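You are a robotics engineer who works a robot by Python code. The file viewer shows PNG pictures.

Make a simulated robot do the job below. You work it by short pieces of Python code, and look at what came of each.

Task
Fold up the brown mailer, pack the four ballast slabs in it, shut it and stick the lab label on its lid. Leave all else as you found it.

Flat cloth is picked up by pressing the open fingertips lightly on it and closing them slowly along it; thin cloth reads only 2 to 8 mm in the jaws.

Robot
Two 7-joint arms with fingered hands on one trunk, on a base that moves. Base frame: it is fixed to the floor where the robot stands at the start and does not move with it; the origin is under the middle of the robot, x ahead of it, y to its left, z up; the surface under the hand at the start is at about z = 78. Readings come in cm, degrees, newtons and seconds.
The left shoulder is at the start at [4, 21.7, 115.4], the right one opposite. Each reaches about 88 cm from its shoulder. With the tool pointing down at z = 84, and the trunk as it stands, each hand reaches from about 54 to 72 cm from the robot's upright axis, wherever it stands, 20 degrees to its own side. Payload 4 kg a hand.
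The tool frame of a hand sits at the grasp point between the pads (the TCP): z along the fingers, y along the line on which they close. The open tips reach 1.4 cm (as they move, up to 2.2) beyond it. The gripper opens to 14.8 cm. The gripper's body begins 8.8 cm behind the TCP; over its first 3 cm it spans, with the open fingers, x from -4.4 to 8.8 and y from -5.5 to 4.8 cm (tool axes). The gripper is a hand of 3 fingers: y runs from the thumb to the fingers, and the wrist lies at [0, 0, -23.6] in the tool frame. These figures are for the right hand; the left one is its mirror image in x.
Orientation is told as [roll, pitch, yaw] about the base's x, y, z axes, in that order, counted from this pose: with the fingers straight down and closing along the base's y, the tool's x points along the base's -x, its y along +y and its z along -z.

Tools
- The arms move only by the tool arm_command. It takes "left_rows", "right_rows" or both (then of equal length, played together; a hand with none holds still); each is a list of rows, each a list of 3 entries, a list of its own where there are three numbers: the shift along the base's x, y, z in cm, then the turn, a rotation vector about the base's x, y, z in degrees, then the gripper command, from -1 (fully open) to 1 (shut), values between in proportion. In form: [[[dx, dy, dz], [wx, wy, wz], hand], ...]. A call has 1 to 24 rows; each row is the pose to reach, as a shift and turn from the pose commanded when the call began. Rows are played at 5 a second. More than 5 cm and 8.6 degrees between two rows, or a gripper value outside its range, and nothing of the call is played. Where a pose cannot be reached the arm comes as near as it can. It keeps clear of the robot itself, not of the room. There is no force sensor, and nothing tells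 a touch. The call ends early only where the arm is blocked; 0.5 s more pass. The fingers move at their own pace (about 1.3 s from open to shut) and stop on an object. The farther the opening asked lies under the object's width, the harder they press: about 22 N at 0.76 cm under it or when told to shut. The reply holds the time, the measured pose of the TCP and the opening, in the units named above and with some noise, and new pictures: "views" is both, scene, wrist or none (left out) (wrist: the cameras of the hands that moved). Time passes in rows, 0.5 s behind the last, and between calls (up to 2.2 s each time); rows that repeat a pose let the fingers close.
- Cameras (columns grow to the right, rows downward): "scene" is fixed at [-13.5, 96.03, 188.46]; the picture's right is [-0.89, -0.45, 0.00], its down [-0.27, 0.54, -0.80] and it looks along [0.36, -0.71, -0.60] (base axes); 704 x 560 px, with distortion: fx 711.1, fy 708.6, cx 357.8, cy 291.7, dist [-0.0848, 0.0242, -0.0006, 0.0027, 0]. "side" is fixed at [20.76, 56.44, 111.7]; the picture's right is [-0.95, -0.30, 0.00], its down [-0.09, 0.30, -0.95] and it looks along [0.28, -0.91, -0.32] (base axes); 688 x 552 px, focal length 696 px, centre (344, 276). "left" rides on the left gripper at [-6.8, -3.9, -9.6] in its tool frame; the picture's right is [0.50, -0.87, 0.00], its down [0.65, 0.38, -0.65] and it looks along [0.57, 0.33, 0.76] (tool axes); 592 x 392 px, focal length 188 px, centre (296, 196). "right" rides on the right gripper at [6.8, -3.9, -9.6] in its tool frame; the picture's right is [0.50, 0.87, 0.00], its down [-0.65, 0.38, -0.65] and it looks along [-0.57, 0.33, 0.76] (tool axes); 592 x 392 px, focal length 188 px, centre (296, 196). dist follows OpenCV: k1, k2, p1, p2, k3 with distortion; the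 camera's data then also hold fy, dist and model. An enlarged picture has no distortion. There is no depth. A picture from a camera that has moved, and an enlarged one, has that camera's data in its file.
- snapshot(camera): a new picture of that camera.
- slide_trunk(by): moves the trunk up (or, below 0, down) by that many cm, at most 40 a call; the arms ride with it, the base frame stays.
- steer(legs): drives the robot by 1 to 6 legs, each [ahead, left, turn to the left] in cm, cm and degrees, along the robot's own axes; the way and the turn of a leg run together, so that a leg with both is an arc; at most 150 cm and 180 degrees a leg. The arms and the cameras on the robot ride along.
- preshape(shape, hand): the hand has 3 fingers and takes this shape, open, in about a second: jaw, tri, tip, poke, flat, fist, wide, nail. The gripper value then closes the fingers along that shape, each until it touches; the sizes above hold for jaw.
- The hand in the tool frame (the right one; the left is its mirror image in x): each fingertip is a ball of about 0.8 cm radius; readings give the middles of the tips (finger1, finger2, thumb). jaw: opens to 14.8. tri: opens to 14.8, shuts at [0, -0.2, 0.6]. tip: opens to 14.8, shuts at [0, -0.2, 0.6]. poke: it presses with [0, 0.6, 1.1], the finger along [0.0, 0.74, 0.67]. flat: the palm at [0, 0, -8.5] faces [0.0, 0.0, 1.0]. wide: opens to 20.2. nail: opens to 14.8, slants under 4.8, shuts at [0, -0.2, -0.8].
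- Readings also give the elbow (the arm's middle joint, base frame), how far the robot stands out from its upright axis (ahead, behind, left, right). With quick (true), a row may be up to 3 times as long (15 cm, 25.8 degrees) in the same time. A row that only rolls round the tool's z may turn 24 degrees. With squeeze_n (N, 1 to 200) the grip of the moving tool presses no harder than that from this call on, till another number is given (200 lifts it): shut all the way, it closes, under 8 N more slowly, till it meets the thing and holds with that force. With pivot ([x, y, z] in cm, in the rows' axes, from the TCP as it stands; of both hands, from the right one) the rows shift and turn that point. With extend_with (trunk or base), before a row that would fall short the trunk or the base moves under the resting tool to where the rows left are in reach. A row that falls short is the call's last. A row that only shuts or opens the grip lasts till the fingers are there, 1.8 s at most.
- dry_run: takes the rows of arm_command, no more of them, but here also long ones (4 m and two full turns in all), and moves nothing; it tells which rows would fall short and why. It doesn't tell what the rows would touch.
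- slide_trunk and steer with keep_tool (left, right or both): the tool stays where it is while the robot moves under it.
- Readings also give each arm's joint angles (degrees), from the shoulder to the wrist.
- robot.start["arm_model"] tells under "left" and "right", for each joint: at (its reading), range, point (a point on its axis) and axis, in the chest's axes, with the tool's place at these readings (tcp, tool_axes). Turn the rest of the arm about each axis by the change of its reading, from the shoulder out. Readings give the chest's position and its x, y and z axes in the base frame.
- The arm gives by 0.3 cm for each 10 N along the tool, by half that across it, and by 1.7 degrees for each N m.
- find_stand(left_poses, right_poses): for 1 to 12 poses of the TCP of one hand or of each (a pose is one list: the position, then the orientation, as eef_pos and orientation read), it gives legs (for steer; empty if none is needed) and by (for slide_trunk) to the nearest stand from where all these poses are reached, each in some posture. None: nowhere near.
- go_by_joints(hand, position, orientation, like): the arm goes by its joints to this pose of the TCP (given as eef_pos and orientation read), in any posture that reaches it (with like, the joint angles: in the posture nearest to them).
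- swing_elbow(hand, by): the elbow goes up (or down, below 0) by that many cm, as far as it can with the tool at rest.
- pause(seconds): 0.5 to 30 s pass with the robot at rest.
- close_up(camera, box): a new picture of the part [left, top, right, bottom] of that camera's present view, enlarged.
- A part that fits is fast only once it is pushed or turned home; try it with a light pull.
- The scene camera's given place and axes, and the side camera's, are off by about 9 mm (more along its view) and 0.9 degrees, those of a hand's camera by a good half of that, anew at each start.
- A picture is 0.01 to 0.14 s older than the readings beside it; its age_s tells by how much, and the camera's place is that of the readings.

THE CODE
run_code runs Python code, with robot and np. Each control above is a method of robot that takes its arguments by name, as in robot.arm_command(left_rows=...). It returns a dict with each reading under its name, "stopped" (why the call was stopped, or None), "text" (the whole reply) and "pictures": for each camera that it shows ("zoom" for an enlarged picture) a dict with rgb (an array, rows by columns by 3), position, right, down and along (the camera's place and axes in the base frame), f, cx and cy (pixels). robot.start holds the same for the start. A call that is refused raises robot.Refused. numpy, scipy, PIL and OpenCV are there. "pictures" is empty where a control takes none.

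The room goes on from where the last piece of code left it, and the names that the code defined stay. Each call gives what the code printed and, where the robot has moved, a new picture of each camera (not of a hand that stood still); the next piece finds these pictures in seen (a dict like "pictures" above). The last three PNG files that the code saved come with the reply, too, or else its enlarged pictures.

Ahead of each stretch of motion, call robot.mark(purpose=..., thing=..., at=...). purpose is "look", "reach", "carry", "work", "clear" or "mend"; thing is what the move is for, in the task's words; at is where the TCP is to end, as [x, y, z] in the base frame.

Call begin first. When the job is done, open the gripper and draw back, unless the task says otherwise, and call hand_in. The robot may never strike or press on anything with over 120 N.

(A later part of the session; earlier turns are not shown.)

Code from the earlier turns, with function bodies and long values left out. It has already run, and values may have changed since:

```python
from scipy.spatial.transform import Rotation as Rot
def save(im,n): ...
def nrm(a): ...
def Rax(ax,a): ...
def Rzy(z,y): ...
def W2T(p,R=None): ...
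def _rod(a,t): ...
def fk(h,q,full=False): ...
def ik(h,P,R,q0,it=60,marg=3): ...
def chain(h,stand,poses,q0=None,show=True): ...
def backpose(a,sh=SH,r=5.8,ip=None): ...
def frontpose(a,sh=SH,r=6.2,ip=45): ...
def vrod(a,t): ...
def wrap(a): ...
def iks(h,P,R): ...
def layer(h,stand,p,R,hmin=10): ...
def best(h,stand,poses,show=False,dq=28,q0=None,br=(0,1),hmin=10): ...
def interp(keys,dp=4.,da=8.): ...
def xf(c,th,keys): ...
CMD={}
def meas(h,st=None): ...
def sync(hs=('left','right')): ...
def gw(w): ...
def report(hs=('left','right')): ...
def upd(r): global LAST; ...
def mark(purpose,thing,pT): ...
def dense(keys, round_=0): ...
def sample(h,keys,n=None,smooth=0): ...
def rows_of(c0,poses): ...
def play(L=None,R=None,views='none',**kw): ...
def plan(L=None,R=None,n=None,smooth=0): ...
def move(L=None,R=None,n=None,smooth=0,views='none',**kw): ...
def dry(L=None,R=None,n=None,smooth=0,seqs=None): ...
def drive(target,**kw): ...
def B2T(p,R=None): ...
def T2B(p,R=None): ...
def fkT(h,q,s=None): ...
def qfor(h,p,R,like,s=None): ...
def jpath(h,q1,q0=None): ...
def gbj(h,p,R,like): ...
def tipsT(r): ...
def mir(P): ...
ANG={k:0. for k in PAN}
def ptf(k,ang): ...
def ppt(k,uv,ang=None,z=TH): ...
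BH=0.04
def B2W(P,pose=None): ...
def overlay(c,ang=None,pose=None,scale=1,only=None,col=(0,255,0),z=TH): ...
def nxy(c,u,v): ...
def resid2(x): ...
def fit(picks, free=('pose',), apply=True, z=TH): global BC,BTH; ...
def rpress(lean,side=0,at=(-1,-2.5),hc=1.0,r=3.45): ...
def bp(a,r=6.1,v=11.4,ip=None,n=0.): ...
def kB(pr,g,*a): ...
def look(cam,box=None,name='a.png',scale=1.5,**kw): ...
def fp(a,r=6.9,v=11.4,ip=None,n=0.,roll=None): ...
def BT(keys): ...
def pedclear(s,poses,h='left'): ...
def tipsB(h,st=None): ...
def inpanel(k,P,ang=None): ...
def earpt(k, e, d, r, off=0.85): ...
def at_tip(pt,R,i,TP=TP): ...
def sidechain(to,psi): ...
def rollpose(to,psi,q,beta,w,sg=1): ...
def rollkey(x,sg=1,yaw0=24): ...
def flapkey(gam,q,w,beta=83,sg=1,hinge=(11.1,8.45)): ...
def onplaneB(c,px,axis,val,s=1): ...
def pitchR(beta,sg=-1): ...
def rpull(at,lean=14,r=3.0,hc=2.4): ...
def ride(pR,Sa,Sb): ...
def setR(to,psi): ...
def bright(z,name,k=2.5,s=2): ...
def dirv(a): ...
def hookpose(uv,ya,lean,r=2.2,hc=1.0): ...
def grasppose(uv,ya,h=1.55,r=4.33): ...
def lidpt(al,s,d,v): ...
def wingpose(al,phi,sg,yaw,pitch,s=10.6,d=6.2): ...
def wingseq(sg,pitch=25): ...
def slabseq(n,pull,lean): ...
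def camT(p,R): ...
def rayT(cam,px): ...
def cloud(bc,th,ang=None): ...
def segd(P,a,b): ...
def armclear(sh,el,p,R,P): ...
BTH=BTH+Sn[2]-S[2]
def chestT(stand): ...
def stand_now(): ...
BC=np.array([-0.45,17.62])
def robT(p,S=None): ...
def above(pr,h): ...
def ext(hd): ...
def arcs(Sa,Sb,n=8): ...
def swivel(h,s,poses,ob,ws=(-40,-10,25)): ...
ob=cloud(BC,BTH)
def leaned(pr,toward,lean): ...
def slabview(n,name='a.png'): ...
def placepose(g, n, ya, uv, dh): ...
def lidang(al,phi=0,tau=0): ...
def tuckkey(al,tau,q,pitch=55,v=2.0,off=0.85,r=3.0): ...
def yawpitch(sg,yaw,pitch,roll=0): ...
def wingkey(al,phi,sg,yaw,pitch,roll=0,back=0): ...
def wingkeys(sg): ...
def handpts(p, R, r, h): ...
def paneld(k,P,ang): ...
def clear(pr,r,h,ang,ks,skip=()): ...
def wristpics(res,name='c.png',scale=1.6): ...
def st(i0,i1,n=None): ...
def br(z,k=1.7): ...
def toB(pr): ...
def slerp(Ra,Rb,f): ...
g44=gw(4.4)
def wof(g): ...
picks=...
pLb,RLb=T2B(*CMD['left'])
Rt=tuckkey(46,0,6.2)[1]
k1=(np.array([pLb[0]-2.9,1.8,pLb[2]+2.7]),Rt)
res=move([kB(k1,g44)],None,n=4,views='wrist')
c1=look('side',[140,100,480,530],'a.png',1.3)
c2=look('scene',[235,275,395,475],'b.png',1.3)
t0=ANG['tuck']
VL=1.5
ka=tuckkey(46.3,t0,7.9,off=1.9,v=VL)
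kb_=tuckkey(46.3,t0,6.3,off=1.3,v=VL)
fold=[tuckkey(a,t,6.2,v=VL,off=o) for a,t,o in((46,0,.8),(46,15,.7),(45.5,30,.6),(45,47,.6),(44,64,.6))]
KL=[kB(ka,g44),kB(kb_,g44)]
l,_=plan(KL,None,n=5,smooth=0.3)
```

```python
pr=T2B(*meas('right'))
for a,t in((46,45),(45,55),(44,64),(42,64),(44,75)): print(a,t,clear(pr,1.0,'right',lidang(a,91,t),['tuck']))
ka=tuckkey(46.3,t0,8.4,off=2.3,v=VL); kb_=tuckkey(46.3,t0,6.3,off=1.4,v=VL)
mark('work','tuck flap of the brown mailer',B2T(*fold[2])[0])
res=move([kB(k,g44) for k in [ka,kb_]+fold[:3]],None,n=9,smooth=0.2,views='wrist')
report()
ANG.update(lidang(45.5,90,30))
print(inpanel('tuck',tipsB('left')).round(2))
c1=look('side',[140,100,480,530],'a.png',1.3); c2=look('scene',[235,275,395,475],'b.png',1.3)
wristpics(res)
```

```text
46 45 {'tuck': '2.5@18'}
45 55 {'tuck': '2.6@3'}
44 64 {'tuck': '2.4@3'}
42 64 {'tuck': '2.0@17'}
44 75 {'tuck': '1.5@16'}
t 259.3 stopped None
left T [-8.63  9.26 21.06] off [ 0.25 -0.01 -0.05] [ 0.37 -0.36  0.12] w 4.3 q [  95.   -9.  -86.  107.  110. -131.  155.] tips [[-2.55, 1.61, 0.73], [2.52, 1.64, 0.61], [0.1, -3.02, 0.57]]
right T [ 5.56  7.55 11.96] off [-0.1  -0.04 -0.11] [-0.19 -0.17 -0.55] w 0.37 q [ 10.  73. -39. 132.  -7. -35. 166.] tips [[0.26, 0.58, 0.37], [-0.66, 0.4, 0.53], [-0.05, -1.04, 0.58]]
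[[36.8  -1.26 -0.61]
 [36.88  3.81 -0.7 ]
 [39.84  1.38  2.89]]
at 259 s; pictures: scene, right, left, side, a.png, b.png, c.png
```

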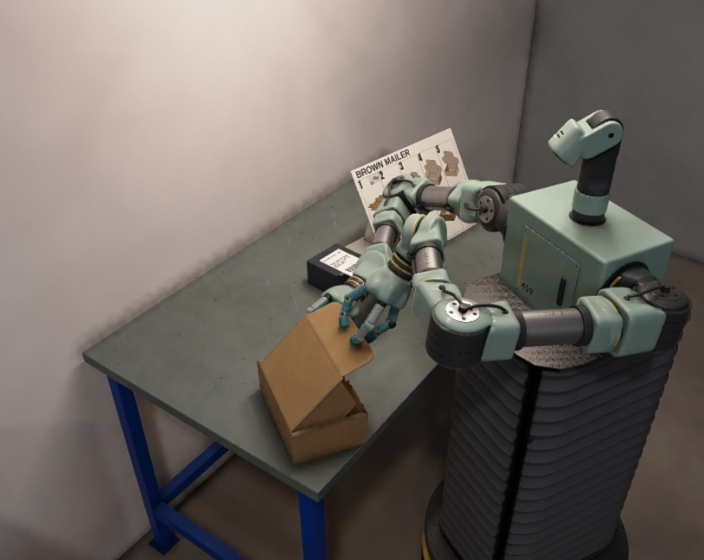

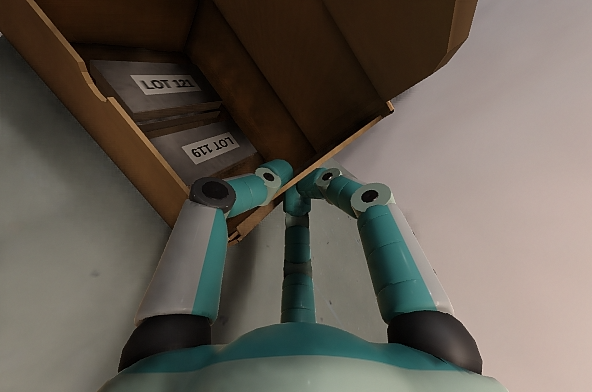

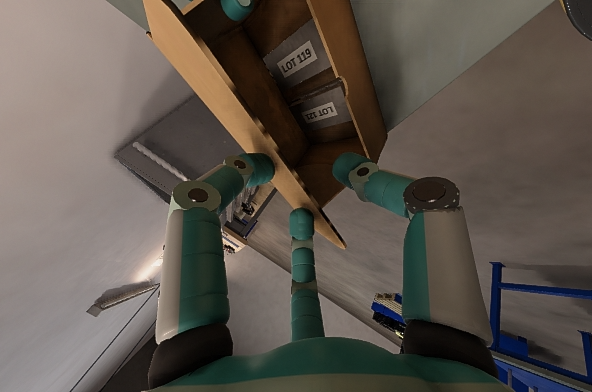

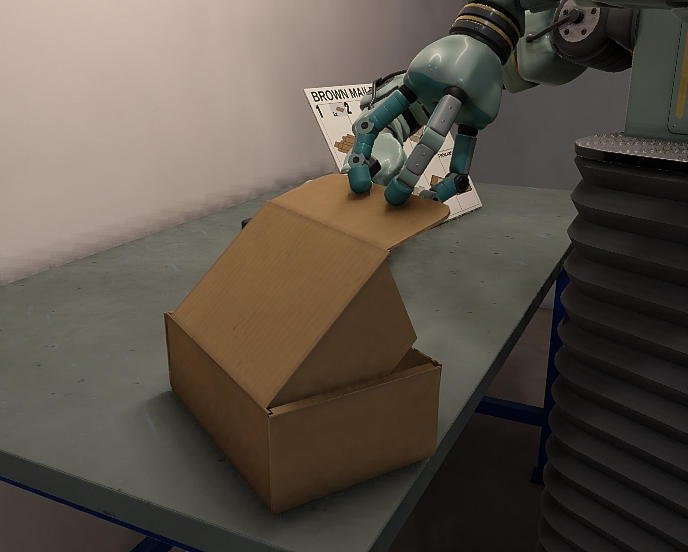

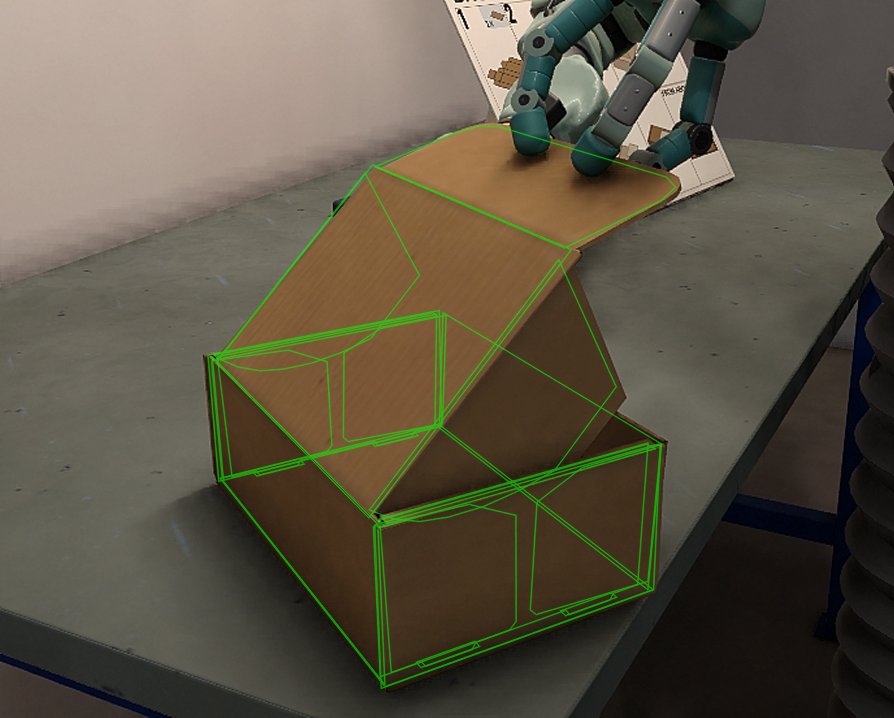

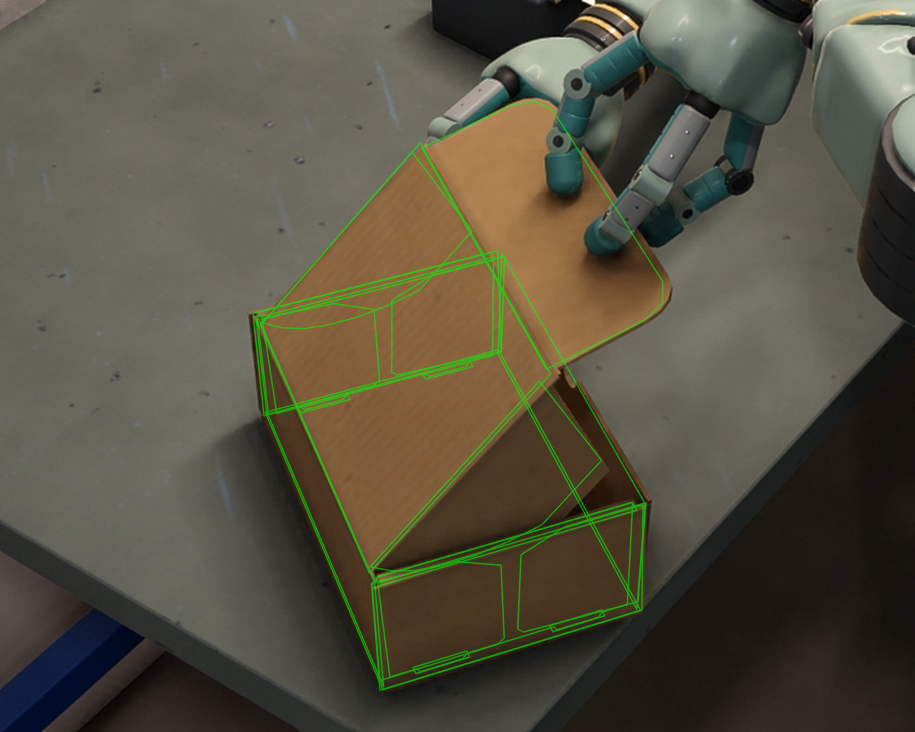

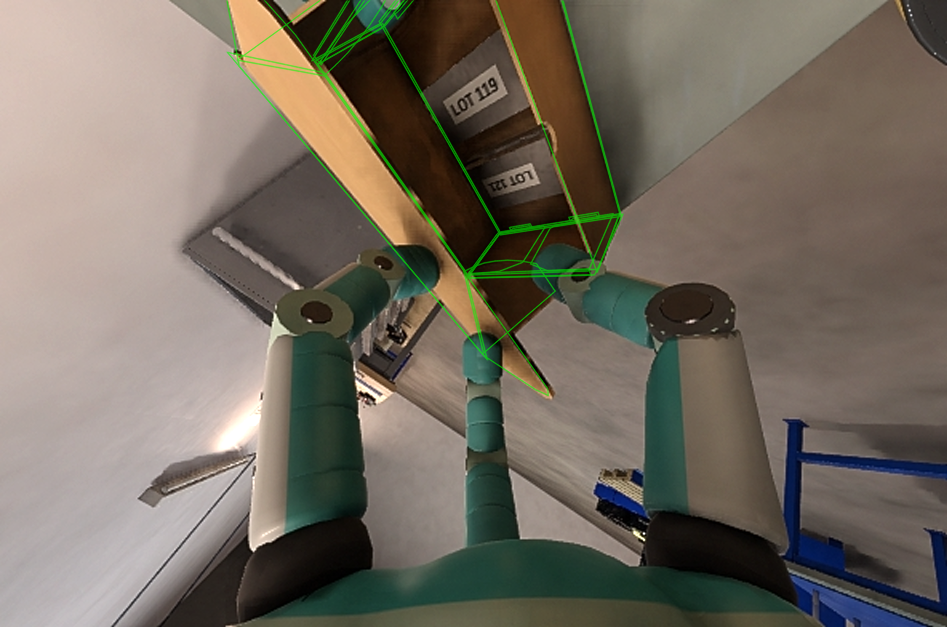

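```python
A1=lidang(44.5,88,62)
pr,Rr=T2B(*CMD['right']); print(pr)
def clr(p,R,w,h,ang,ks,skip=()): return clear((p,R),(w+1.6)/2,h,ang,ks,skip)
for w in (3.0,3.8,4.6):
    for dv in (-0.6,-1.0,-1.4):
        for du in (0,-2,-4):
            print(w,dv,du,clr(pr+[du,dv,0.3],Rr,w,'right',A1,['wR','sR','F','tuck','lid']))
```

```text
[ -3.66 -11.61  12.07]
3.0 -0.6 0 {'wR': '-0.1@12', 'sR': '1.9@6', 'F': '2.7@15', 'tuck': '3.0@2', 'lid': '2.4@0'}
3.0 -0.6 -2 {'wR': '0.2@12', 'sR': '1.9@6', 'F': '2.6@13', 'tuck': '2.7@2', 'lid': '3.5@2'}
3.0 -0.6 -4 {'wR': '1.5@0', 'sR': '1.9@6', 'F': '2.4@6', 'tuck': '2.5@2', 'lid': '4.8@1'}
3.0 -1.0 0 {'wR': '-0.5@12', 'sR': '2.1@6', 'F': '2.7@15', 'tuck': '3.3@16', 'lid': '2.6@0'}
3.0 -1.0 -2 {'wR': '-0.1@12', 'sR': '2.1@6', 'F': '2.6@13', 'tuck': '3.1@2', 'lid': '3.8@1'}
3.0 -1.0 -4 {'wR': '1.7@0', 'sR': '2.1@6', 'F': '2.6@12', 'tuck': '2.8@2', 'lid': '5.0@1'}
3.0 -1.4 0 {'wR': '-0.8@12', 'sR': '2.3@12', 'F': '2.7@15', 'tuck': '3.4@16', 'lid': '2.9@0'}
3.0 -1.4 -2 {'wR': '-0.2@12', 'sR': '2.3@12', 'F': '2.6@13', 'tuck': '3.4@2', 'lid': '4.0@1'}
3.0 -1.4 -4 {'wR': '1.7@12', 'sR': '2.4@6', 'F': '2.6@12', 'tuck': '3.2@1', 'lid': '5.2@1'}
3.8 -0.6 0 {'wR': '0.2@12', 'sR': '1.9@6', 'F': '2.7@15', 'tuck': '2.9@2', 'lid': '2.1@0'}
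3.8 -0.6 -2 {'wR': '0.5@12', 'sR': '1.9@6', 'F': '2.5@13', 'tuck': '2.6@2', 'lid': '3.3@1'}
3.8 -0.6 -4 {'wR': '1.5@0', 'sR': '1.9@6', 'F': '2.4@6', 'tuck': '2.4@2', 'lid': '4.6@1'}
3.8 -1.0 0 {'wR': '-0.2@12', 'sR': '2.2@6', 'F': '2.7@15', 'tuck': '3.3@2', 'lid': '2.4@0'}
3.8 -1.0 -2 {'wR': '0.2@12', 'sR': '2.2@6', 'F': '2.5@13', 'tuck': '3.0@2', 'lid': '3.5@0'}
3.8 -1.0 -4 {'wR': '1.8@0', 'sR': '2.2@6', 'F': '2.5@12', 'tuck': '2.8@1', 'lid': '4.8@1'}
3.8 -1.4 0 {'wR': '-0.6@12', 'sR': '2.3@12', 'F': '2.7@15', 'tuck': '3.4@16', 'lid': '2.7@0'}
3.8 -1.4 -2 {'wR': '0.0@12', 'sR': '2.3@12', 'F': '2.5@13', 'tuck': '3.4@2', 'lid': '3.7@0'}
3.8 -1.4 -4 {'wR': '1.9@12', 'sR': '2.5@12', 'F': '2.5@12', 'tuck': '3.1@1', 'lid': '5.0@0'}
4.6 -0.6 0 {'wR': '0.6@12', 'sR': '1.9@6', 'F': '2.6@14', 'tuck': '2.9@2', 'lid': '1.9@0'}
4.6 -0.6 -2 {'wR': '0.8@0', 'sR': '1.9@6', 'F': '2.4@13', 'tuck': '2.6@2', 'lid': '3.1@0'}
4.6 -0.6 -4 {'wR': '1.6@0', 'sR': '1.9@6', 'F': '2.4@12', 'tuck': '2.4@1', 'lid': '4.3@0'}
4.6 -1.0 0 {'wR': '0.2@12', 'sR': '2.3@6', 'F': '2.6@14', 'tuck': '3.2@2', 'lid': '2.2@0'}
4.6 -1.0 -2 {'wR': '0.6@12', 'sR': '2.3@6', 'F': '2.4@13', 'tuck': '3.0@2', 'lid': '3.3@0'}
4.6 -1.0 -4 {'wR': '1.9@0', 'sR': '2.3@6', 'F': '2.4@12', 'tuck': '2.7@1', 'lid': '4.5@0'}
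4.6 -1.4 0 {'wR': '-0.2@12', 'sR': '2.3@12', 'F': '2.6@14', 'tuck': '3.4@16', 'lid': '2.5@0'}
4.6 -1.4 -2 {'wR': '0.3@12', 'sR': '2.3@12', 'F': '2.4@13', 'tuck': '3.3@1', 'lid': '3.5@0'}
4.6 -1.4 -4 {'wR': '2.2@12', 'sR': '2.6@12', 'F': '2.4@12', 'tuck': '3.1@1', 'lid': '4.7@0'}
at 259 s; pictures: none, as the robot has not moved
```

```python
def lidkey(al,R,s=10.5,v=-5.0,off=0.85,w=1.0):
    ang=lidang(al,90,0); Rl,t=ptf('lid',ang); n=-Rl[:,2]
    T=tipsT((w+1.6)/2)@R.T; low=(T@n).min()
    c=ppt('lid',(15.92+s,v),ang,z=0)[0]+[0,0,BH]
    m=T.mean(0); return c-(m-n*(m@n))+n*(off-low),R
res_=[]
for tx in (-30,-20,-10,0):
    for ty in (15,25,35):
        z=nrm(np.array([np.tan(np.radians(tx)),np.tan(np.radians(ty)),-1]))
        for ro in range(0,360,10):
            R=Rax(z,ro)@Rzy(z,[1,0,0])
            d=np.degrees(Rot.from_matrix(R@Rr.T).magnitude())
            if d>110: continue
            cs=[float(clr(*lidkey(a,R),1.0,'right',lidang(a,90,90),['lid'],skip=(0,1,6,7,12,13))['lid'].split('@')[0]) for a in (44,30,0)]
            res_.append((d,tx,ty,ro,cs))
for x in sorted([x for x in res_ if min(x[4])>=0.2],key=lambda x:x[0])[:25]: print('%.0f'%x[0],x[1:])
```

```text
62 (0, 35, 30, [0.3, 0.4, 0.5])
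65 (0, 25, 30, [0.4, 0.8, 0.9])
65 (0, 25, 40, [0.4, 0.6, 0.9])
67 (0, 25, 20, [0.2, 0.8, 0.9])
67 (0, 25, 50, [0.2, 0.5, 1.0])
69 (0, 15, 40, [0.5, 1.0, 1.4])
69 (0, 15, 50, [0.5, 0.9, 1.4])
69 (0, 15, 30, [0.3, 1.0, 1.4])
70 (-10, 35, 30, [0.5, 0.5, 0.4])
71 (-10, 35, 20, [0.5, 0.7, 0.4])
71 (0, 15, 60, [0.3, 0.8, 1.4])
71 (0, 15, 20, [0.2, 0.9, 1.4])
71 (-10, 35, 40, [0.3, 0.4, 0.5])
72 (-10, 35, 10, [0.3, 0.8, 0.4])
74 (-10, 35, 50, [0.2, 0.3, 0.6])
74 (-10, 25, 30, [0.8, 0.9, 0.9])
74 (0, 15, 70, [0.2, 0.7, 1.5])
74 (-10, 25, 40, [0.7, 0.8, 1.0])
75 (-10, 25, 20, [0.6, 1.1, 0.9])
76 (-10, 25, 50, [0.5, 0.7, 1.1])
77 (-10, 25, 10, [0.4, 1.1, 0.9])
78 (-10, 15, 40, [0.9, 1.2, 1.4])
78 (-10, 15, 30, [0.8, 1.3, 1.3])
78 (-10, 25, 60, [0.4, 0.7, 1.2])
79 (-10, 15, 50, [0.8, 1.1, 1.5])
at 259 s; pictures: none, as the robot has not moved
```

```python
z=nrm(np.array([np.tan(np.radians(-10)),np.tan(np.radians(25)),-1])); RP=Rax(z,30)@Rzy(z,[1,0,0])
g48=gw(4.8); g10=gw(1.0)
kr1=(pr+[0,-0.55,0.2],Rr); kr2=(pr+[-4,-1.1,0.5],Rr); kr3=(pr+[-4.8,-4.5,2.5],slerp(Rr,RP,0.1)); kr4=(np.array([-2.5,-16,19.5]),slerp(Rr,RP,0.5)); kr5=(lidkey(44,RP,v=-8.5,off=4.2)[0],slerp(Rr,RP,0.88)); kr6=lidkey(44,RP,off=1.5)
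print(kr5[0],kr6[0])
KR=[kB(kr1,g48),kB(kr2,g48),kB(kr3,gw(3.5)),kB(kr4,g10),kB(kr5,g10),kB(kr6,g10)]
_,r=plan(None,KR,smooth=0.6)
kLend=tuckkey(44.5,62,6.2,v=VL,off=0.7)
Lp=handpts(*kLend,3,'left')+[(kLend[0]-zz*kLend[1][:,2],5.5) for zz in (11,16,21)]
for p,R,g in r:
    pb=T2B(p,R); w=max(wof(g),0.5); Rp=handpts(*pb,(w+1.6)/2,'right')+[(pb[0]-zz*pb[1][:,2],5.5) for zz in (11,16,21)]
    dmin=min(np.linalg.norm(a-b)-ra-rb for a,ra in Lp for b,rb in Rp)
    print(pb[0].round(1),'%.1f'%w,clr(*pb,w,'right',A1,['wR','sR','F','tuck','lid']),'L %.1f'%dmin)
dry(seqs=(None,r))
swivel('right',stand_now(),[x[:2] for x in r[::2]],ob,ws=(-10,5,20))
```

```text
[ 3.56 -8.75 19.71] [ 1.68 -5.25 17.76]
[ -3.7 -11.8  12.1] 1.4 {'wR': '-0.4@12', 'sR': '1.6@6', 'F': '2.5@15', 'tuck': '2.7@3', 'lid': '2.6@2'} L 4.6
[ -3.8 -12.1  12.2] 3.8 {'wR': '0.4@12', 'sR': '1.7@6', 'F': '2.5@14', 'tuck': '2.8@2', 'lid': '2.2@0'} L 4.6
[ -6.  -12.6  12.5] 4.8 {'wR': '0.9@12', 'sR': '2.4@6', 'F': '2.6@13', 'tuck': '2.9@1', 'lid': '3.3@0'} L 3.5
[ -8.1 -14.7  13.8] 4.0 {'wR': '3.1@12', 'sR': '4.0@12', 'F': '4.0@12', 'tuck': '3.4@13', 'lid': '5.2@0'} L 4.4
[ -7.6 -16.1  15.3] 3.1 {'wR': '4.2@12', 'sR': '5.7@12', 'F': '6.0@12', 'tuck': '3.6@13', 'lid': '5.5@0'} L 6.5
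[ -6.1 -16.1  16.5] 2.5 {'wR': '3.8@12', 'sR': '6.9@12', 'F': '7.3@12', 'tuck': '3.1@14', 'lid': '4.6@0'} L 8.3
[ -4.6 -16.   17.7] 1.9 {'wR': '3.6@12', 'sR': '8.3@12', 'F': '8.9@12', 'tuck': '3.3@14', 'lid': '4.1@12'} L 9.4
[ -3.2 -16.   18.9] 1.3 {'wR': '3.4@12', 'sR': '9.5@12', 'F': '10.6@12', 'tuck': '3.7@13', 'lid': '3.4@12'} L 9.5
[ -1.6 -15.   19.5] 1.0 {'wR': '2.4@12', 'sR': '9.7@6', 'F': '11.5@12', 'tuck': '2.9@13', 'lid': '2.5@12'} L 9.1
[ -0.1 -13.1  19.6] 1.0 {'wR': '1.3@12', 'sR': '9.2@6', 'F': '12.1@12', 'tuck': '1.5@13', 'lid': '1.1@13'} L 8.4
[  1.5 -11.2  19.6] 1.0 {'wR': '1.9@13', 'sR': '9.1@6', 'F': '13.1@12', 'tuck': '1.8@14', 'lid': '1.8@13'} L 8.3
[ 2.9 -9.3 19.6] 1.0 {'wR': '3.0@6', 'sR': '9.2@6', 'F': '13.9@12', 'tuck': '3.0@14', 'lid': '2.8@12'} L 8.7
[ 2.5 -6.8 18.6] 1.0 {'wR': '2.7@8', 'sR': '8.8@7', 'F': '13.0@12', 'tuck': '2.5@14', 'lid': '1.9@12'} L 7.7
[ 1.7 -5.3 17.8] 1.0 {'wR': '2.2@8', 'sR': '8.4@8', 'F': '11.8@12', 'tuck': '1.5@14', 'lid': '0.7@12'} L 6.7
14 rows; right hand would fall short: row 14 (row 14: joint 1, 5 at its end (1 is at the shoulder); short by 0.6 cm and 2.0 degrees; another posture of the arm reaches the last pose; with extend_with the robot looks for a place from which the rows are in reach)
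right fingertips at the last pose, as now bent (base frame): [[48.1, 0.1, 95.2], [48.1, -0.8, 94.8], [46.6, -0.7, 95.6]]
[ 6.  8. 12.] D33.4 [ 14  74 -44 130 -12 -33 171]  |-10: m 14 lid 9.9 card 5.5 |5: m  1 lid 9.9 card 5.6 |20: m  5 lid 9.9 card 6.5
[ 5.  5. 13.] D31.8 [ -4  75 -26 134 -10 -31 166]  |-10: m 10 lid12.1 card 6.2 |5: m  6 lid12.1 card 6.2 |20: m  2 lid12.1 card 6.8
[ 7.  2. 15.] D31.9 [-38  81  19 133  45 -23 121]  |-10: m 11 lid13.0 card 7.0 |5: m 11 lid13.0 card 8.2 |20: m 11 lid13.0 card 9.8
[ 9.  4. 18.] D36.4 [  99   87 -107  124   95  -35   91]  |-10: m 20 lid 9.7 card 6.5 |5: m 20 lid 9.7 card 9.3 |20: m 20 lid 9.7 card12.9
[10.  7. 20.] D42.6 [ 111   75 -113  109  124  -54   83]  |-10: m 35 lid 6.3 card 7.7 |5: m 34 lid 6.3 card11.3 |20: m 19 lid 6.3 card15.5
[ 8. 12. 20.] D49.1 [ 104   60 -104   93  139  -74   85]  |-10: m 31 lid 2.8 card13.8 |5: m 25 lid 2.8 card16.4 |20: m 18 lid 2.8 card19.7
[ 5. 15. 19.] D54.3 [  99   46 -100   77  150  -94   89]  |-10: m 20 lid 0.7 card21.9 |5: m 14 lid 0.7 card23.4 |20: m  7 lid 0.7 card25.7
at 259 s; pictures: scene, side
```

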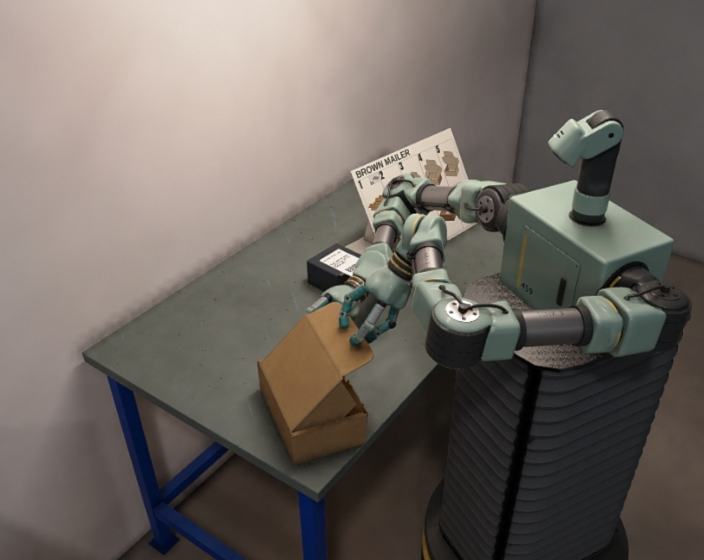

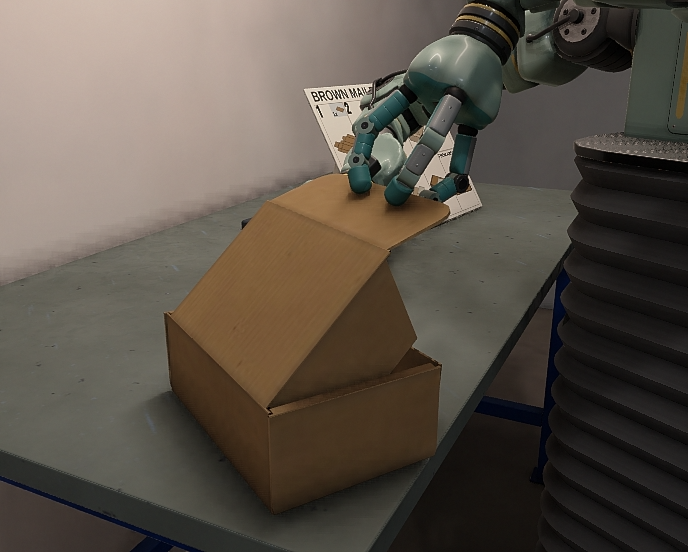

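```python
def pathR(f2,f3,f4,p3,p4,show=True):
    KR=[kB(kr1,g48),kB((pr+[-3.6,-1.1,0.6],slerp(Rr,RP,f2)),g48),kB((np.array(p3),slerp(Rr,RP,f3)),gw(3.0)),kB((np.array(p4),slerp(Rr,RP,f4)),g10),kB((lidkey(44,RP,v=-8.5,off=4.0)[0],RP),g10),kB(kr6,g10)]
    _,r=plan(None,KR,smooth=0.5)
    if show:
        for p,R,g in r:
            pb=T2B(p,R); w=max(wof(g),0.5)
            print(pb[0].round(1),'%.1f'%w,clr(*pb,w,'right',A1,['wR','sR','tuck','lid']))
        swivel('right',stand_now(),[x[:2] for x in r[::2]],ob,ws=(-10,0,20))
    dry(seqs=(None,r)); return KR
KR=pathR(0.12,0.4,0.8,(-6,-16.5,14.5),(0,-16,18))
```

```text
[ -3.7 -11.8  12.1] 1.4 {'wR': '-0.4@12', 'sR': '1.6@6', 'tuck': '2.7@3', 'lid': '2.6@2'}
[ -3.7 -12.1  12.2] 3.8 {'wR': '0.4@12', 'sR': '1.7@6', 'tuck': '2.9@2', 'lid': '2.1@0'}
[ -5.5 -12.4  12.5] 4.8 {'wR': '0.7@12', 'sR': '2.2@6', 'tuck': '2.7@2', 'lid': '2.8@0'}
[ -7.  -13.3  12.9] 4.5 {'wR': '1.7@0', 'sR': '3.0@12', 'tuck': '3.0@1', 'lid': '3.7@1'}
[ -6.6 -14.6  13.6] 3.9 {'wR': '2.2@12', 'sR': '3.6@12', 'tuck': '3.1@14', 'lid': '4.1@1'}
[ -6.2 -15.9  14.2] 3.3 {'wR': '3.2@12', 'sR': '4.7@12', 'tuck': '3.7@14', 'lid': '4.8@1'}
[ -5.2 -16.4  15. ] 2.7 {'wR': '3.5@12', 'sR': '5.8@12', 'tuck': '3.9@14', 'lid': '4.8@0'}
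[ -3.7 -16.3  15.8] 2.2 {'wR': '3.3@12', 'sR': '6.7@12', 'tuck': '3.8@14', 'lid': '4.2@0'}
[ -2.2 -16.2  16.7] 1.7 {'wR': '3.4@12', 'sR': '7.6@12', 'tuck': '3.9@14', 'lid': '4.0@0'}
[ -0.7 -16.1  17.6] 1.2 {'wR': '3.5@13', 'sR': '8.5@12', 'tuck': '4.0@14', 'lid': '3.6@13'}
[  0.8 -14.2  18.4] 1.0 {'wR': '2.2@12', 'sR': '8.5@6', 'tuck': '2.7@14', 'lid': '2.2@12'}
[  2.5 -10.6  19.2] 1.0 {'wR': '2.4@12', 'sR': '8.7@6', 'tuck': '2.8@14', 'lid': '2.2@12'}
[ 2.6 -7.1 18.7] 1.0 {'wR': '2.7@7', 'sR': '8.8@6', 'tuck': '2.8@14', 'lid': '2.0@12'}
[ 1.7 -5.3 17.8] 1.0 {'wR': '2.2@8', 'sR': '8.4@8', 'tuck': '1.5@14', 'lid': '0.7@12'}
[ 6.  8. 12.] D33.4 [  7  72 -35 130  -6 -32 163]  |-10: m 14 lid 9.9 card 5.5 |0: m  9 lid 9.9 card 5.4 |20: m  5 lid 9.9 card 6.5
[ 5.  6. 12.] D32.2 [ -3  74 -22 133  10 -30 149]  |-10: m 11 lid11.5 card 6.0 |0: m 11 lid11.5 card 6.1 |20: m -4 lid11.5 card 7.1
[ 7.  3. 14.] D33.3 [ -8  80  -8 130  65 -32 108]  |-10: m 14 lid11.9 card 6.2 |0: m 14 lid11.9 card 7.3 |20: m 14 lid11.9 card10.4
[ 9.  4. 15.] D38.3 [ 54  84 -61 119 106 -46  85]  |-10: m 25 lid 9.6 card 6.3 |0: m 25 lid 9.6 card 8.1 |20: m 25 lid 9.6 card13.4
[10.  6. 17.] D44.9 [ 94  74 -95 104 128 -67  82]  |-10: m 39 lid 6.0 card 7.8 |0: m 36 lid 6.0 card 9.8 |20: m 11 lid 6.0 card14.7
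[10. 10. 18.] D51.9 [ 97  59 -96  85 145 -90  85]  |-10: m 23 lid 2.5 card14.4 |0: m 19 lid 2.5 card15.9 |20: m 11 lid 2.5 card19.7
[ 5. 15. 19.] D55.9 [  96   44  -94   71  153 -104   93]  |-10: m 16 lid-0.2 card23.6 |0: m 11 lid-0.2 card24.4 |20: m  3 lid-0.2 card26.9
14 rows; every row is in reach
right fingertips at the last pose, as now bent (base frame): [[48.1, 0.1, 95.2], [48.1, -0.8, 94.8], [46.6, -0.7, 95.6]]
at 259 s; pictures: scene, side
```

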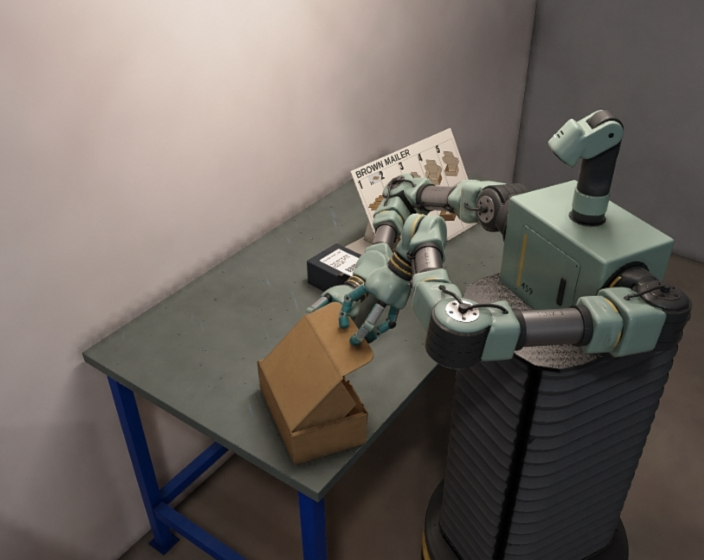

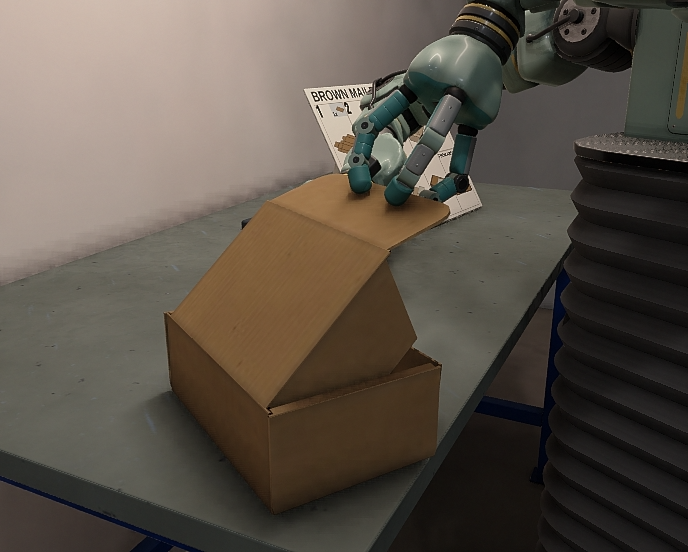

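```python
mark('work','tuck flap of the brown mailer',B2T(*kLend)[0])
move([kB(tuckkey(45,46,6.2,v=VL,off=0.7),g44),kB(kLend,g44)],None,n=4)
mark('clear','right lid wing of the brown mailer',KR[2][0])
_,r=plan(None,[(KR[0][0],KR[0][1],gw(0.8))],n=1); r=r+[(r[-1][0],r[-1][1],g48)]
play(None,r)
res=move(None,KR[1:3],n=5,smooth=0.3,views='both')
report()
ANG.update(lidang(44.5,88,62))
print(inpanel('tuck',tipsB('left')).round(2))
c1=look('side',[140,100,480,530],'a.png',1.3); c2=look('scene',[235,275,395,475],'b.png',1.3)
wristpics(res)
```

```text
t 264.2 stopped None
left T [-9.17  8.64 17.47] off [ 0.01 -0.15 -0.02] [-0.03  0.14  0.02] w 4.33 q [  91.   -9.  -89.  109.  106. -131.  157.] tips [[-2.49, 1.52, 0.61], [2.66, 1.45, 0.52], [0.1, -3.02, 0.57]]
right T [ 8.62  2.98 14.42] off [ 0.13  0.   -0.08] [-0.1  -0.17  0.15] w 3.04 q [ 36.  87. -46. 124.  97. -39.  88.] tips [[1.92, 1.11, 0.45], [-1.88, 1.07, 0.5], [0.01, -2.29, 0.64]]
[[37.2  -1.08 -0.71]
 [37.29  4.07 -0.78]
 [41.54  1.51  0.61]]
at 264 s; pictures: scene, right, left, side, a.png, b.png, c.png
```

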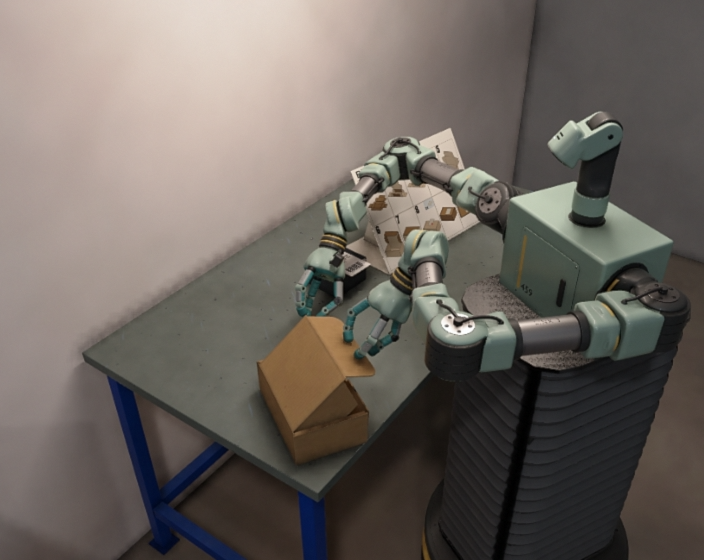

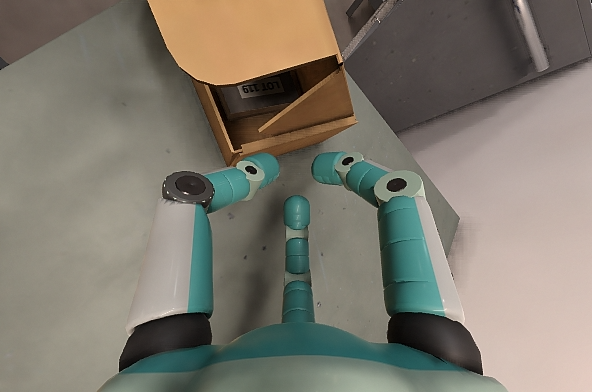

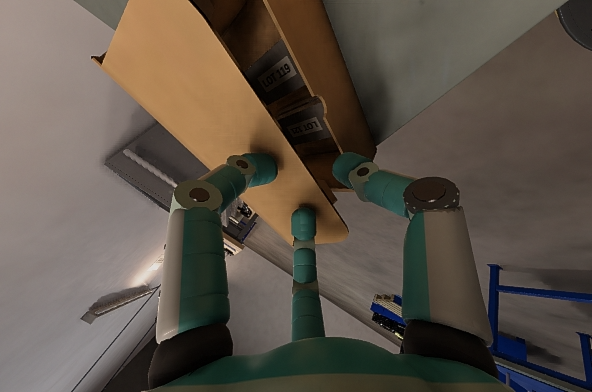

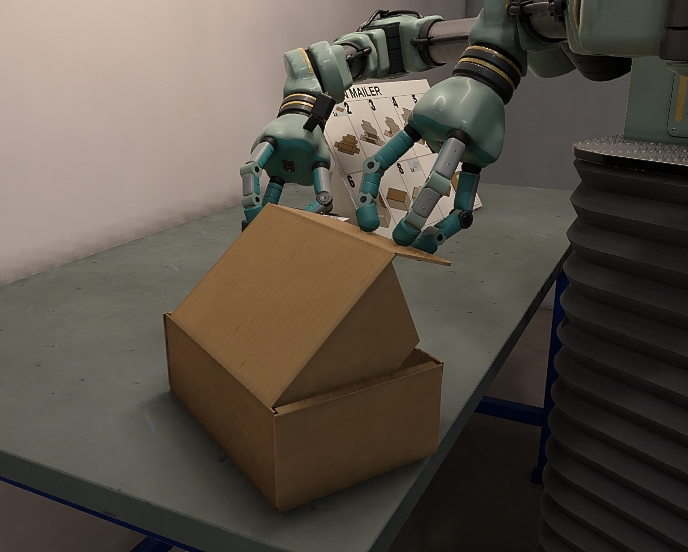

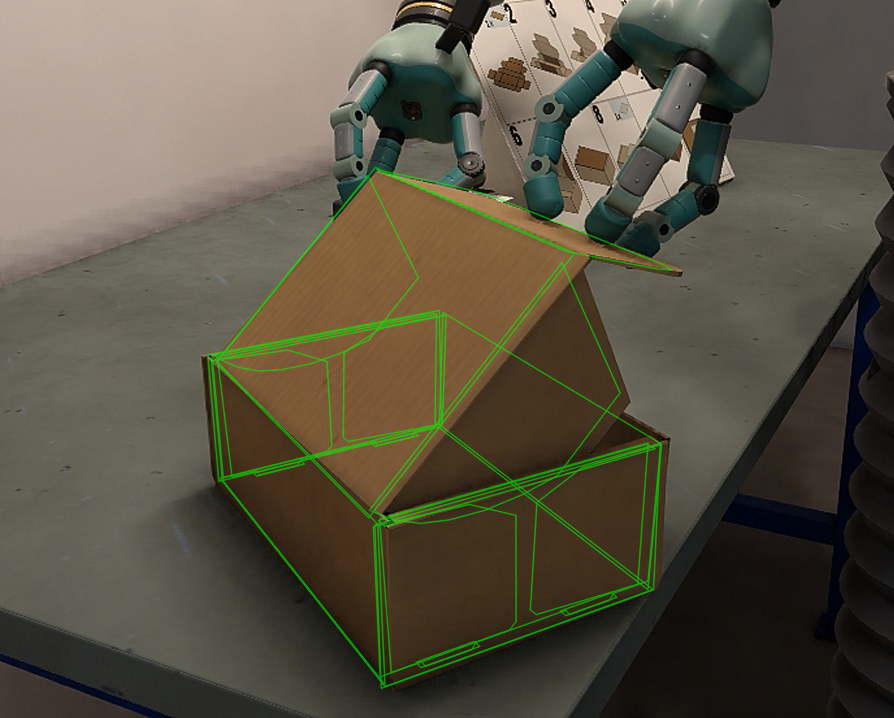

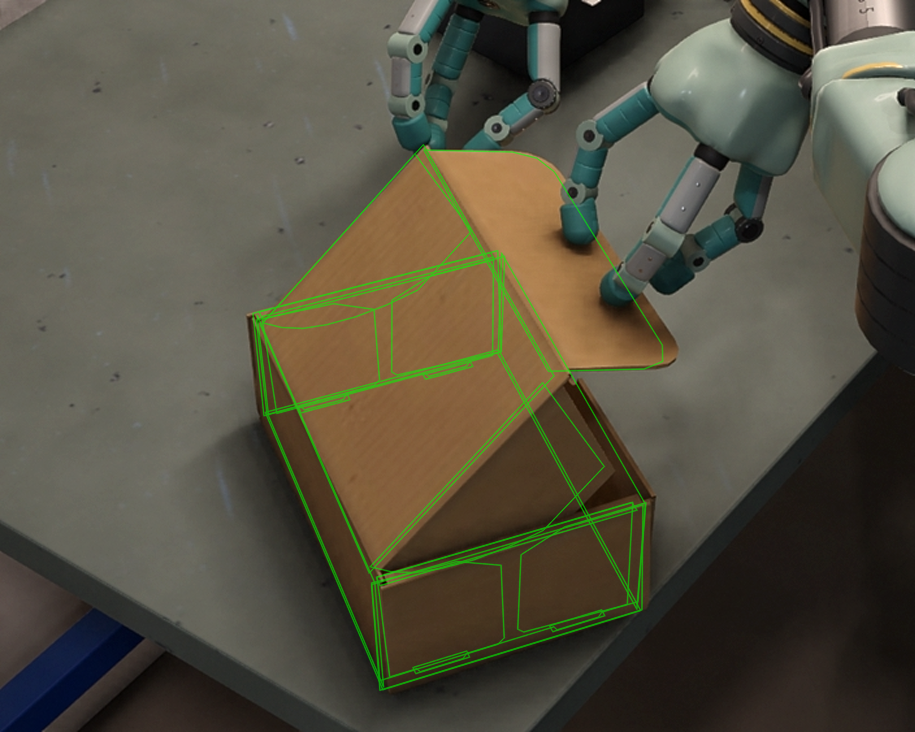

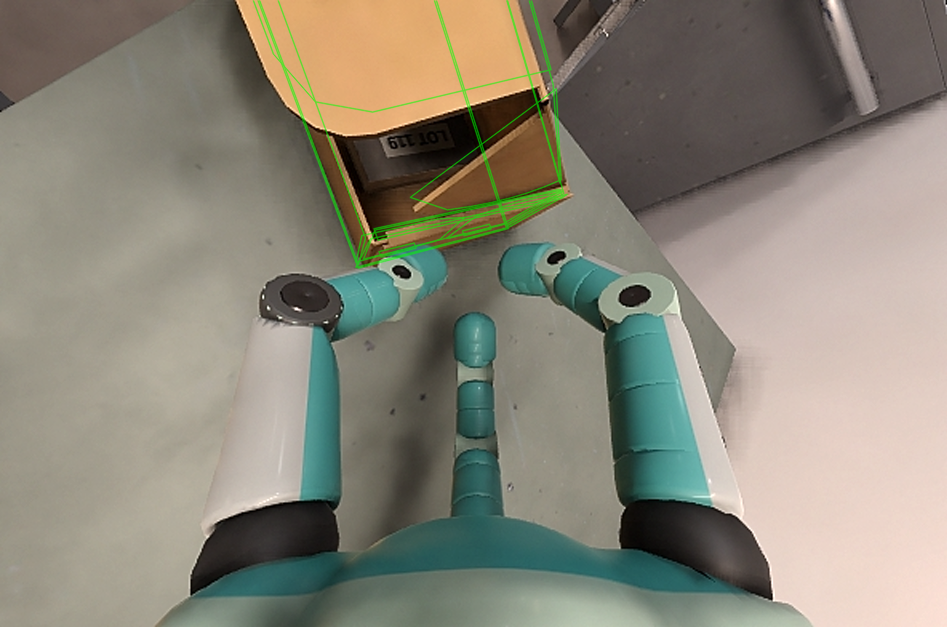

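```python
c1=look('side',[140,100,480,530],None); c2=look('scene',[235,275,395,475],None)
save(br(c1['rgb'],1.7),'a.png'); save(br(c2['rgb'],1.7),'b.png')
```

```text
at 264 s; pictures: a.png, b.png
```

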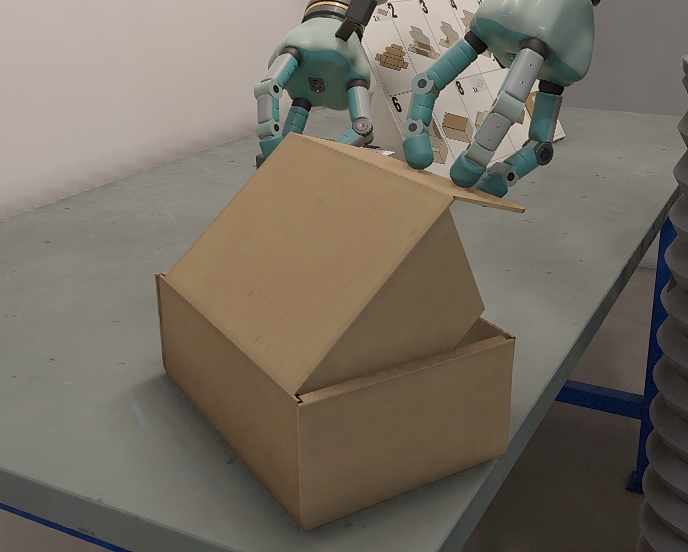

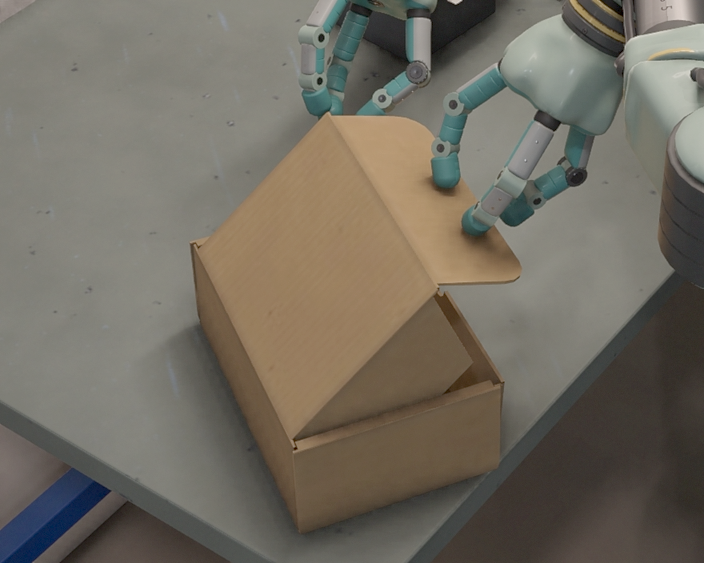

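```python
picks=[(c1,1,'base',(7.75,11.85),(303,531),0),(c1,1,'base',(-7.75,11.85),(507,454),0),(c1,1,'base',(7.75,-11.85),(164,371),0),
(c1,1,'lid',(30.9,10.67),(453,198),0),(c1,1,'lid',(30.9,-10.67),(290,133),0),(c1,1,'wL',(27.63,18.06),(484,310),0),(c1,1,'oL',(7.78,20.17),(299,405),0),(c1,1,'oL',(-7.78,20.17),(513,339),0),
(c1,1,'tuck',(38.4,8.9),(524,209),0),
(c2,1,'base',(7.75,11.85),(301,532),0),(c2,1,'base',(-7.75,11.85),(497,468),0),(c2,1,'lid',(30.9,10.67),(437,291),0),(c2,1,'lid',(30.9,-10.67),(327,114),0),(c2,1,'wL',(27.63,18.06),(473,362),0),(c2,1,'oL',(7.78,20.17),(295,452),0),(c2,1,'oL',(-7.78,20.17),(501,385),0),(c2,1,'tuck',(38.4,8.9),(521,275),0)]
fit(picks,free=('pose','lid','tuck','wL'))
AL=180-ANG['lid']-ANG['B']; print(AL,'corner',B2T([-7.75,11.85,0]))
kr6=lidkey(AL,RP,off=1.2)
KR=[kB((np.array([0,-16,18.]),slerp(Rr,RP,0.8)),g10),kB((lidkey(AL,RP,v=-8.5,off=4.0)[0],RP),g10),kB(kr6,g10)]
_,r=plan(None,KR,smooth=0.5); dry(seqs=(None,r))
# following keys
def both(al,tau,pitch,q,offL=0.8,offR=0.85): return kB(tuckkey(al,tau,q,pitch=pitch,v=VL,off=offL),g44),kB(lidkey(al,RP,off=offR),g10)
SEQ=[(42,75,55,6.1),(39.5,88,52,5.8),(37,100,48,5.5),(34,106,45,5.3),(28,104,45,5.2)]
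for a,t,pc,q in SEQ:
    kl,kr=both(a,t,pc,q); bl=T2B(*kl[:2]); brr=T2B(*kr[:2]); A=lidang(a,89,t)
    Lp=handpts(*bl,3,'left')+[(bl[0]-zz*bl[1][:,2],5.5) for zz in (11,16,21)]; Rp=handpts(*brr,1.3,'right')+[(brr[0]-zz*brr[1][:,2],5.5) for zz in (11,16,21)]
    print(a,t,'tip',ppt('tuck',(38.6,0),A,z=0)[0].round(2),'F top in',ppt('F',(-15.88,0),A)[0].round(2),clear(bl,3,'left',A,['F','tuck'],skip=()),'LR %.1f'%min(np.linalg.norm(x-y)-ra-rb for x,ra in Lp for y,rb in Rp))
```

```text
pose [-2.12 16.86 58.83] {'lid': np.float64(48.9), 'tuck': np.float64(60.9), 'wL': np.float64(88.9)} res [0.07 0.1  0.21 0.08 0.04 0.07 0.02 0.03 0.21 0.13 0.14 0.13 0.05 0.12 0.03 0.09 0.24]
41.35321844988728 corner [-16.27  16.36   0.  ]
8 rows; every row is in reach
right fingertips at the last pose, as now bent (base frame): [[47.5, 1.4, 94.9], [48.7, -2.0, 93.8], [45.2, -1.7, 95.4]]
42 75 tip [-9.96  0.   14.33] F top in [-7.98  0.    8.35] {'F': '6.0@12', 'tuck': '0.1@0'} LR 6.1
39.5 88 tip [-9.06  0.   12.24] F top in [-7.98  0.    8.35] {'F': '4.1@12', 'tuck': '0.1@0'} LR 5.9
37 100 tip [-7.88  0.   10.61] F top in [-7.98  0.    8.35] {'F': '2.4@12', 'tuck': '0.1@0'} LR 5.5
34 106 tip [-7.22  0.    9.49] F top in [-7.98  0.    8.35] {'F': '1.5@12', 'tuck': '0.1@0'} LR 5.4
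28 104 tip [-7.52  0.    7.99] F top in [-7.98  0.    8.35] {'F': '1.5@0', 'tuck': '0.1@0'} LR 5.3
at 264 s; pictures: scene, side
```

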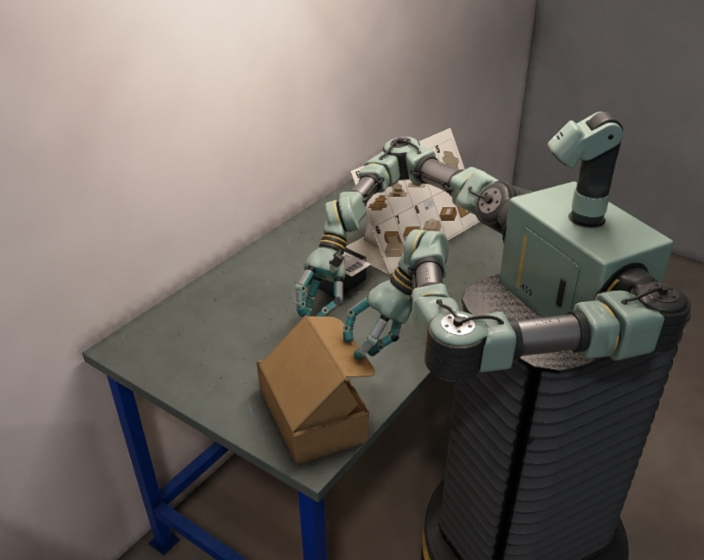

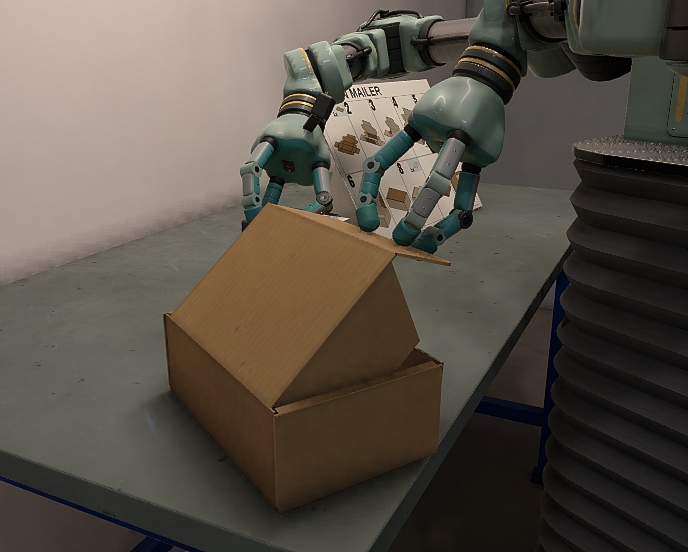

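```python
mark('reach','lid of the brown mailer',KR[-1][0])
play(None,r); report(('right',))
SEQ=[(40.3,75,55,6.0),(38.6,88,52,5.8),(36.8,99,48,5.5),(34.5,106,45,5.3)]
ks=[both(*x,offL=0.7) for x in SEQ]
l,r=plan([k[0] for k in ks],[k[1] for k in ks],n=7)
dry(seqs=(l,r))
```

```text
t 266.4 stopped None
right T [ 2.92 15.05 17.28] off [0.   0.01 0.07] [0.17 0.05 0.18] w 0.93 q [  80.   42.  -67.   78.  145. -119.  109.] tips [[1.12, 0.57, 0.6], [-1.1, 0.56, 0.62], [0.04, -1.34, 0.63]]
7 rows; every row is in reach
left fingertips at the last pose, as now bent (base frame): [[38.9, -4.5, 90.0], [34.9, -1.1, 90.0], [34.9, -5.2, 86.8]]
right fingertips at the last pose, as now bent (base frame): [[46.6, -0.3, 93.6], [47.3, -2.3, 93.0], [45.3, -2.1, 93.9]]
at 266 s; pictures: scene, right, side
```

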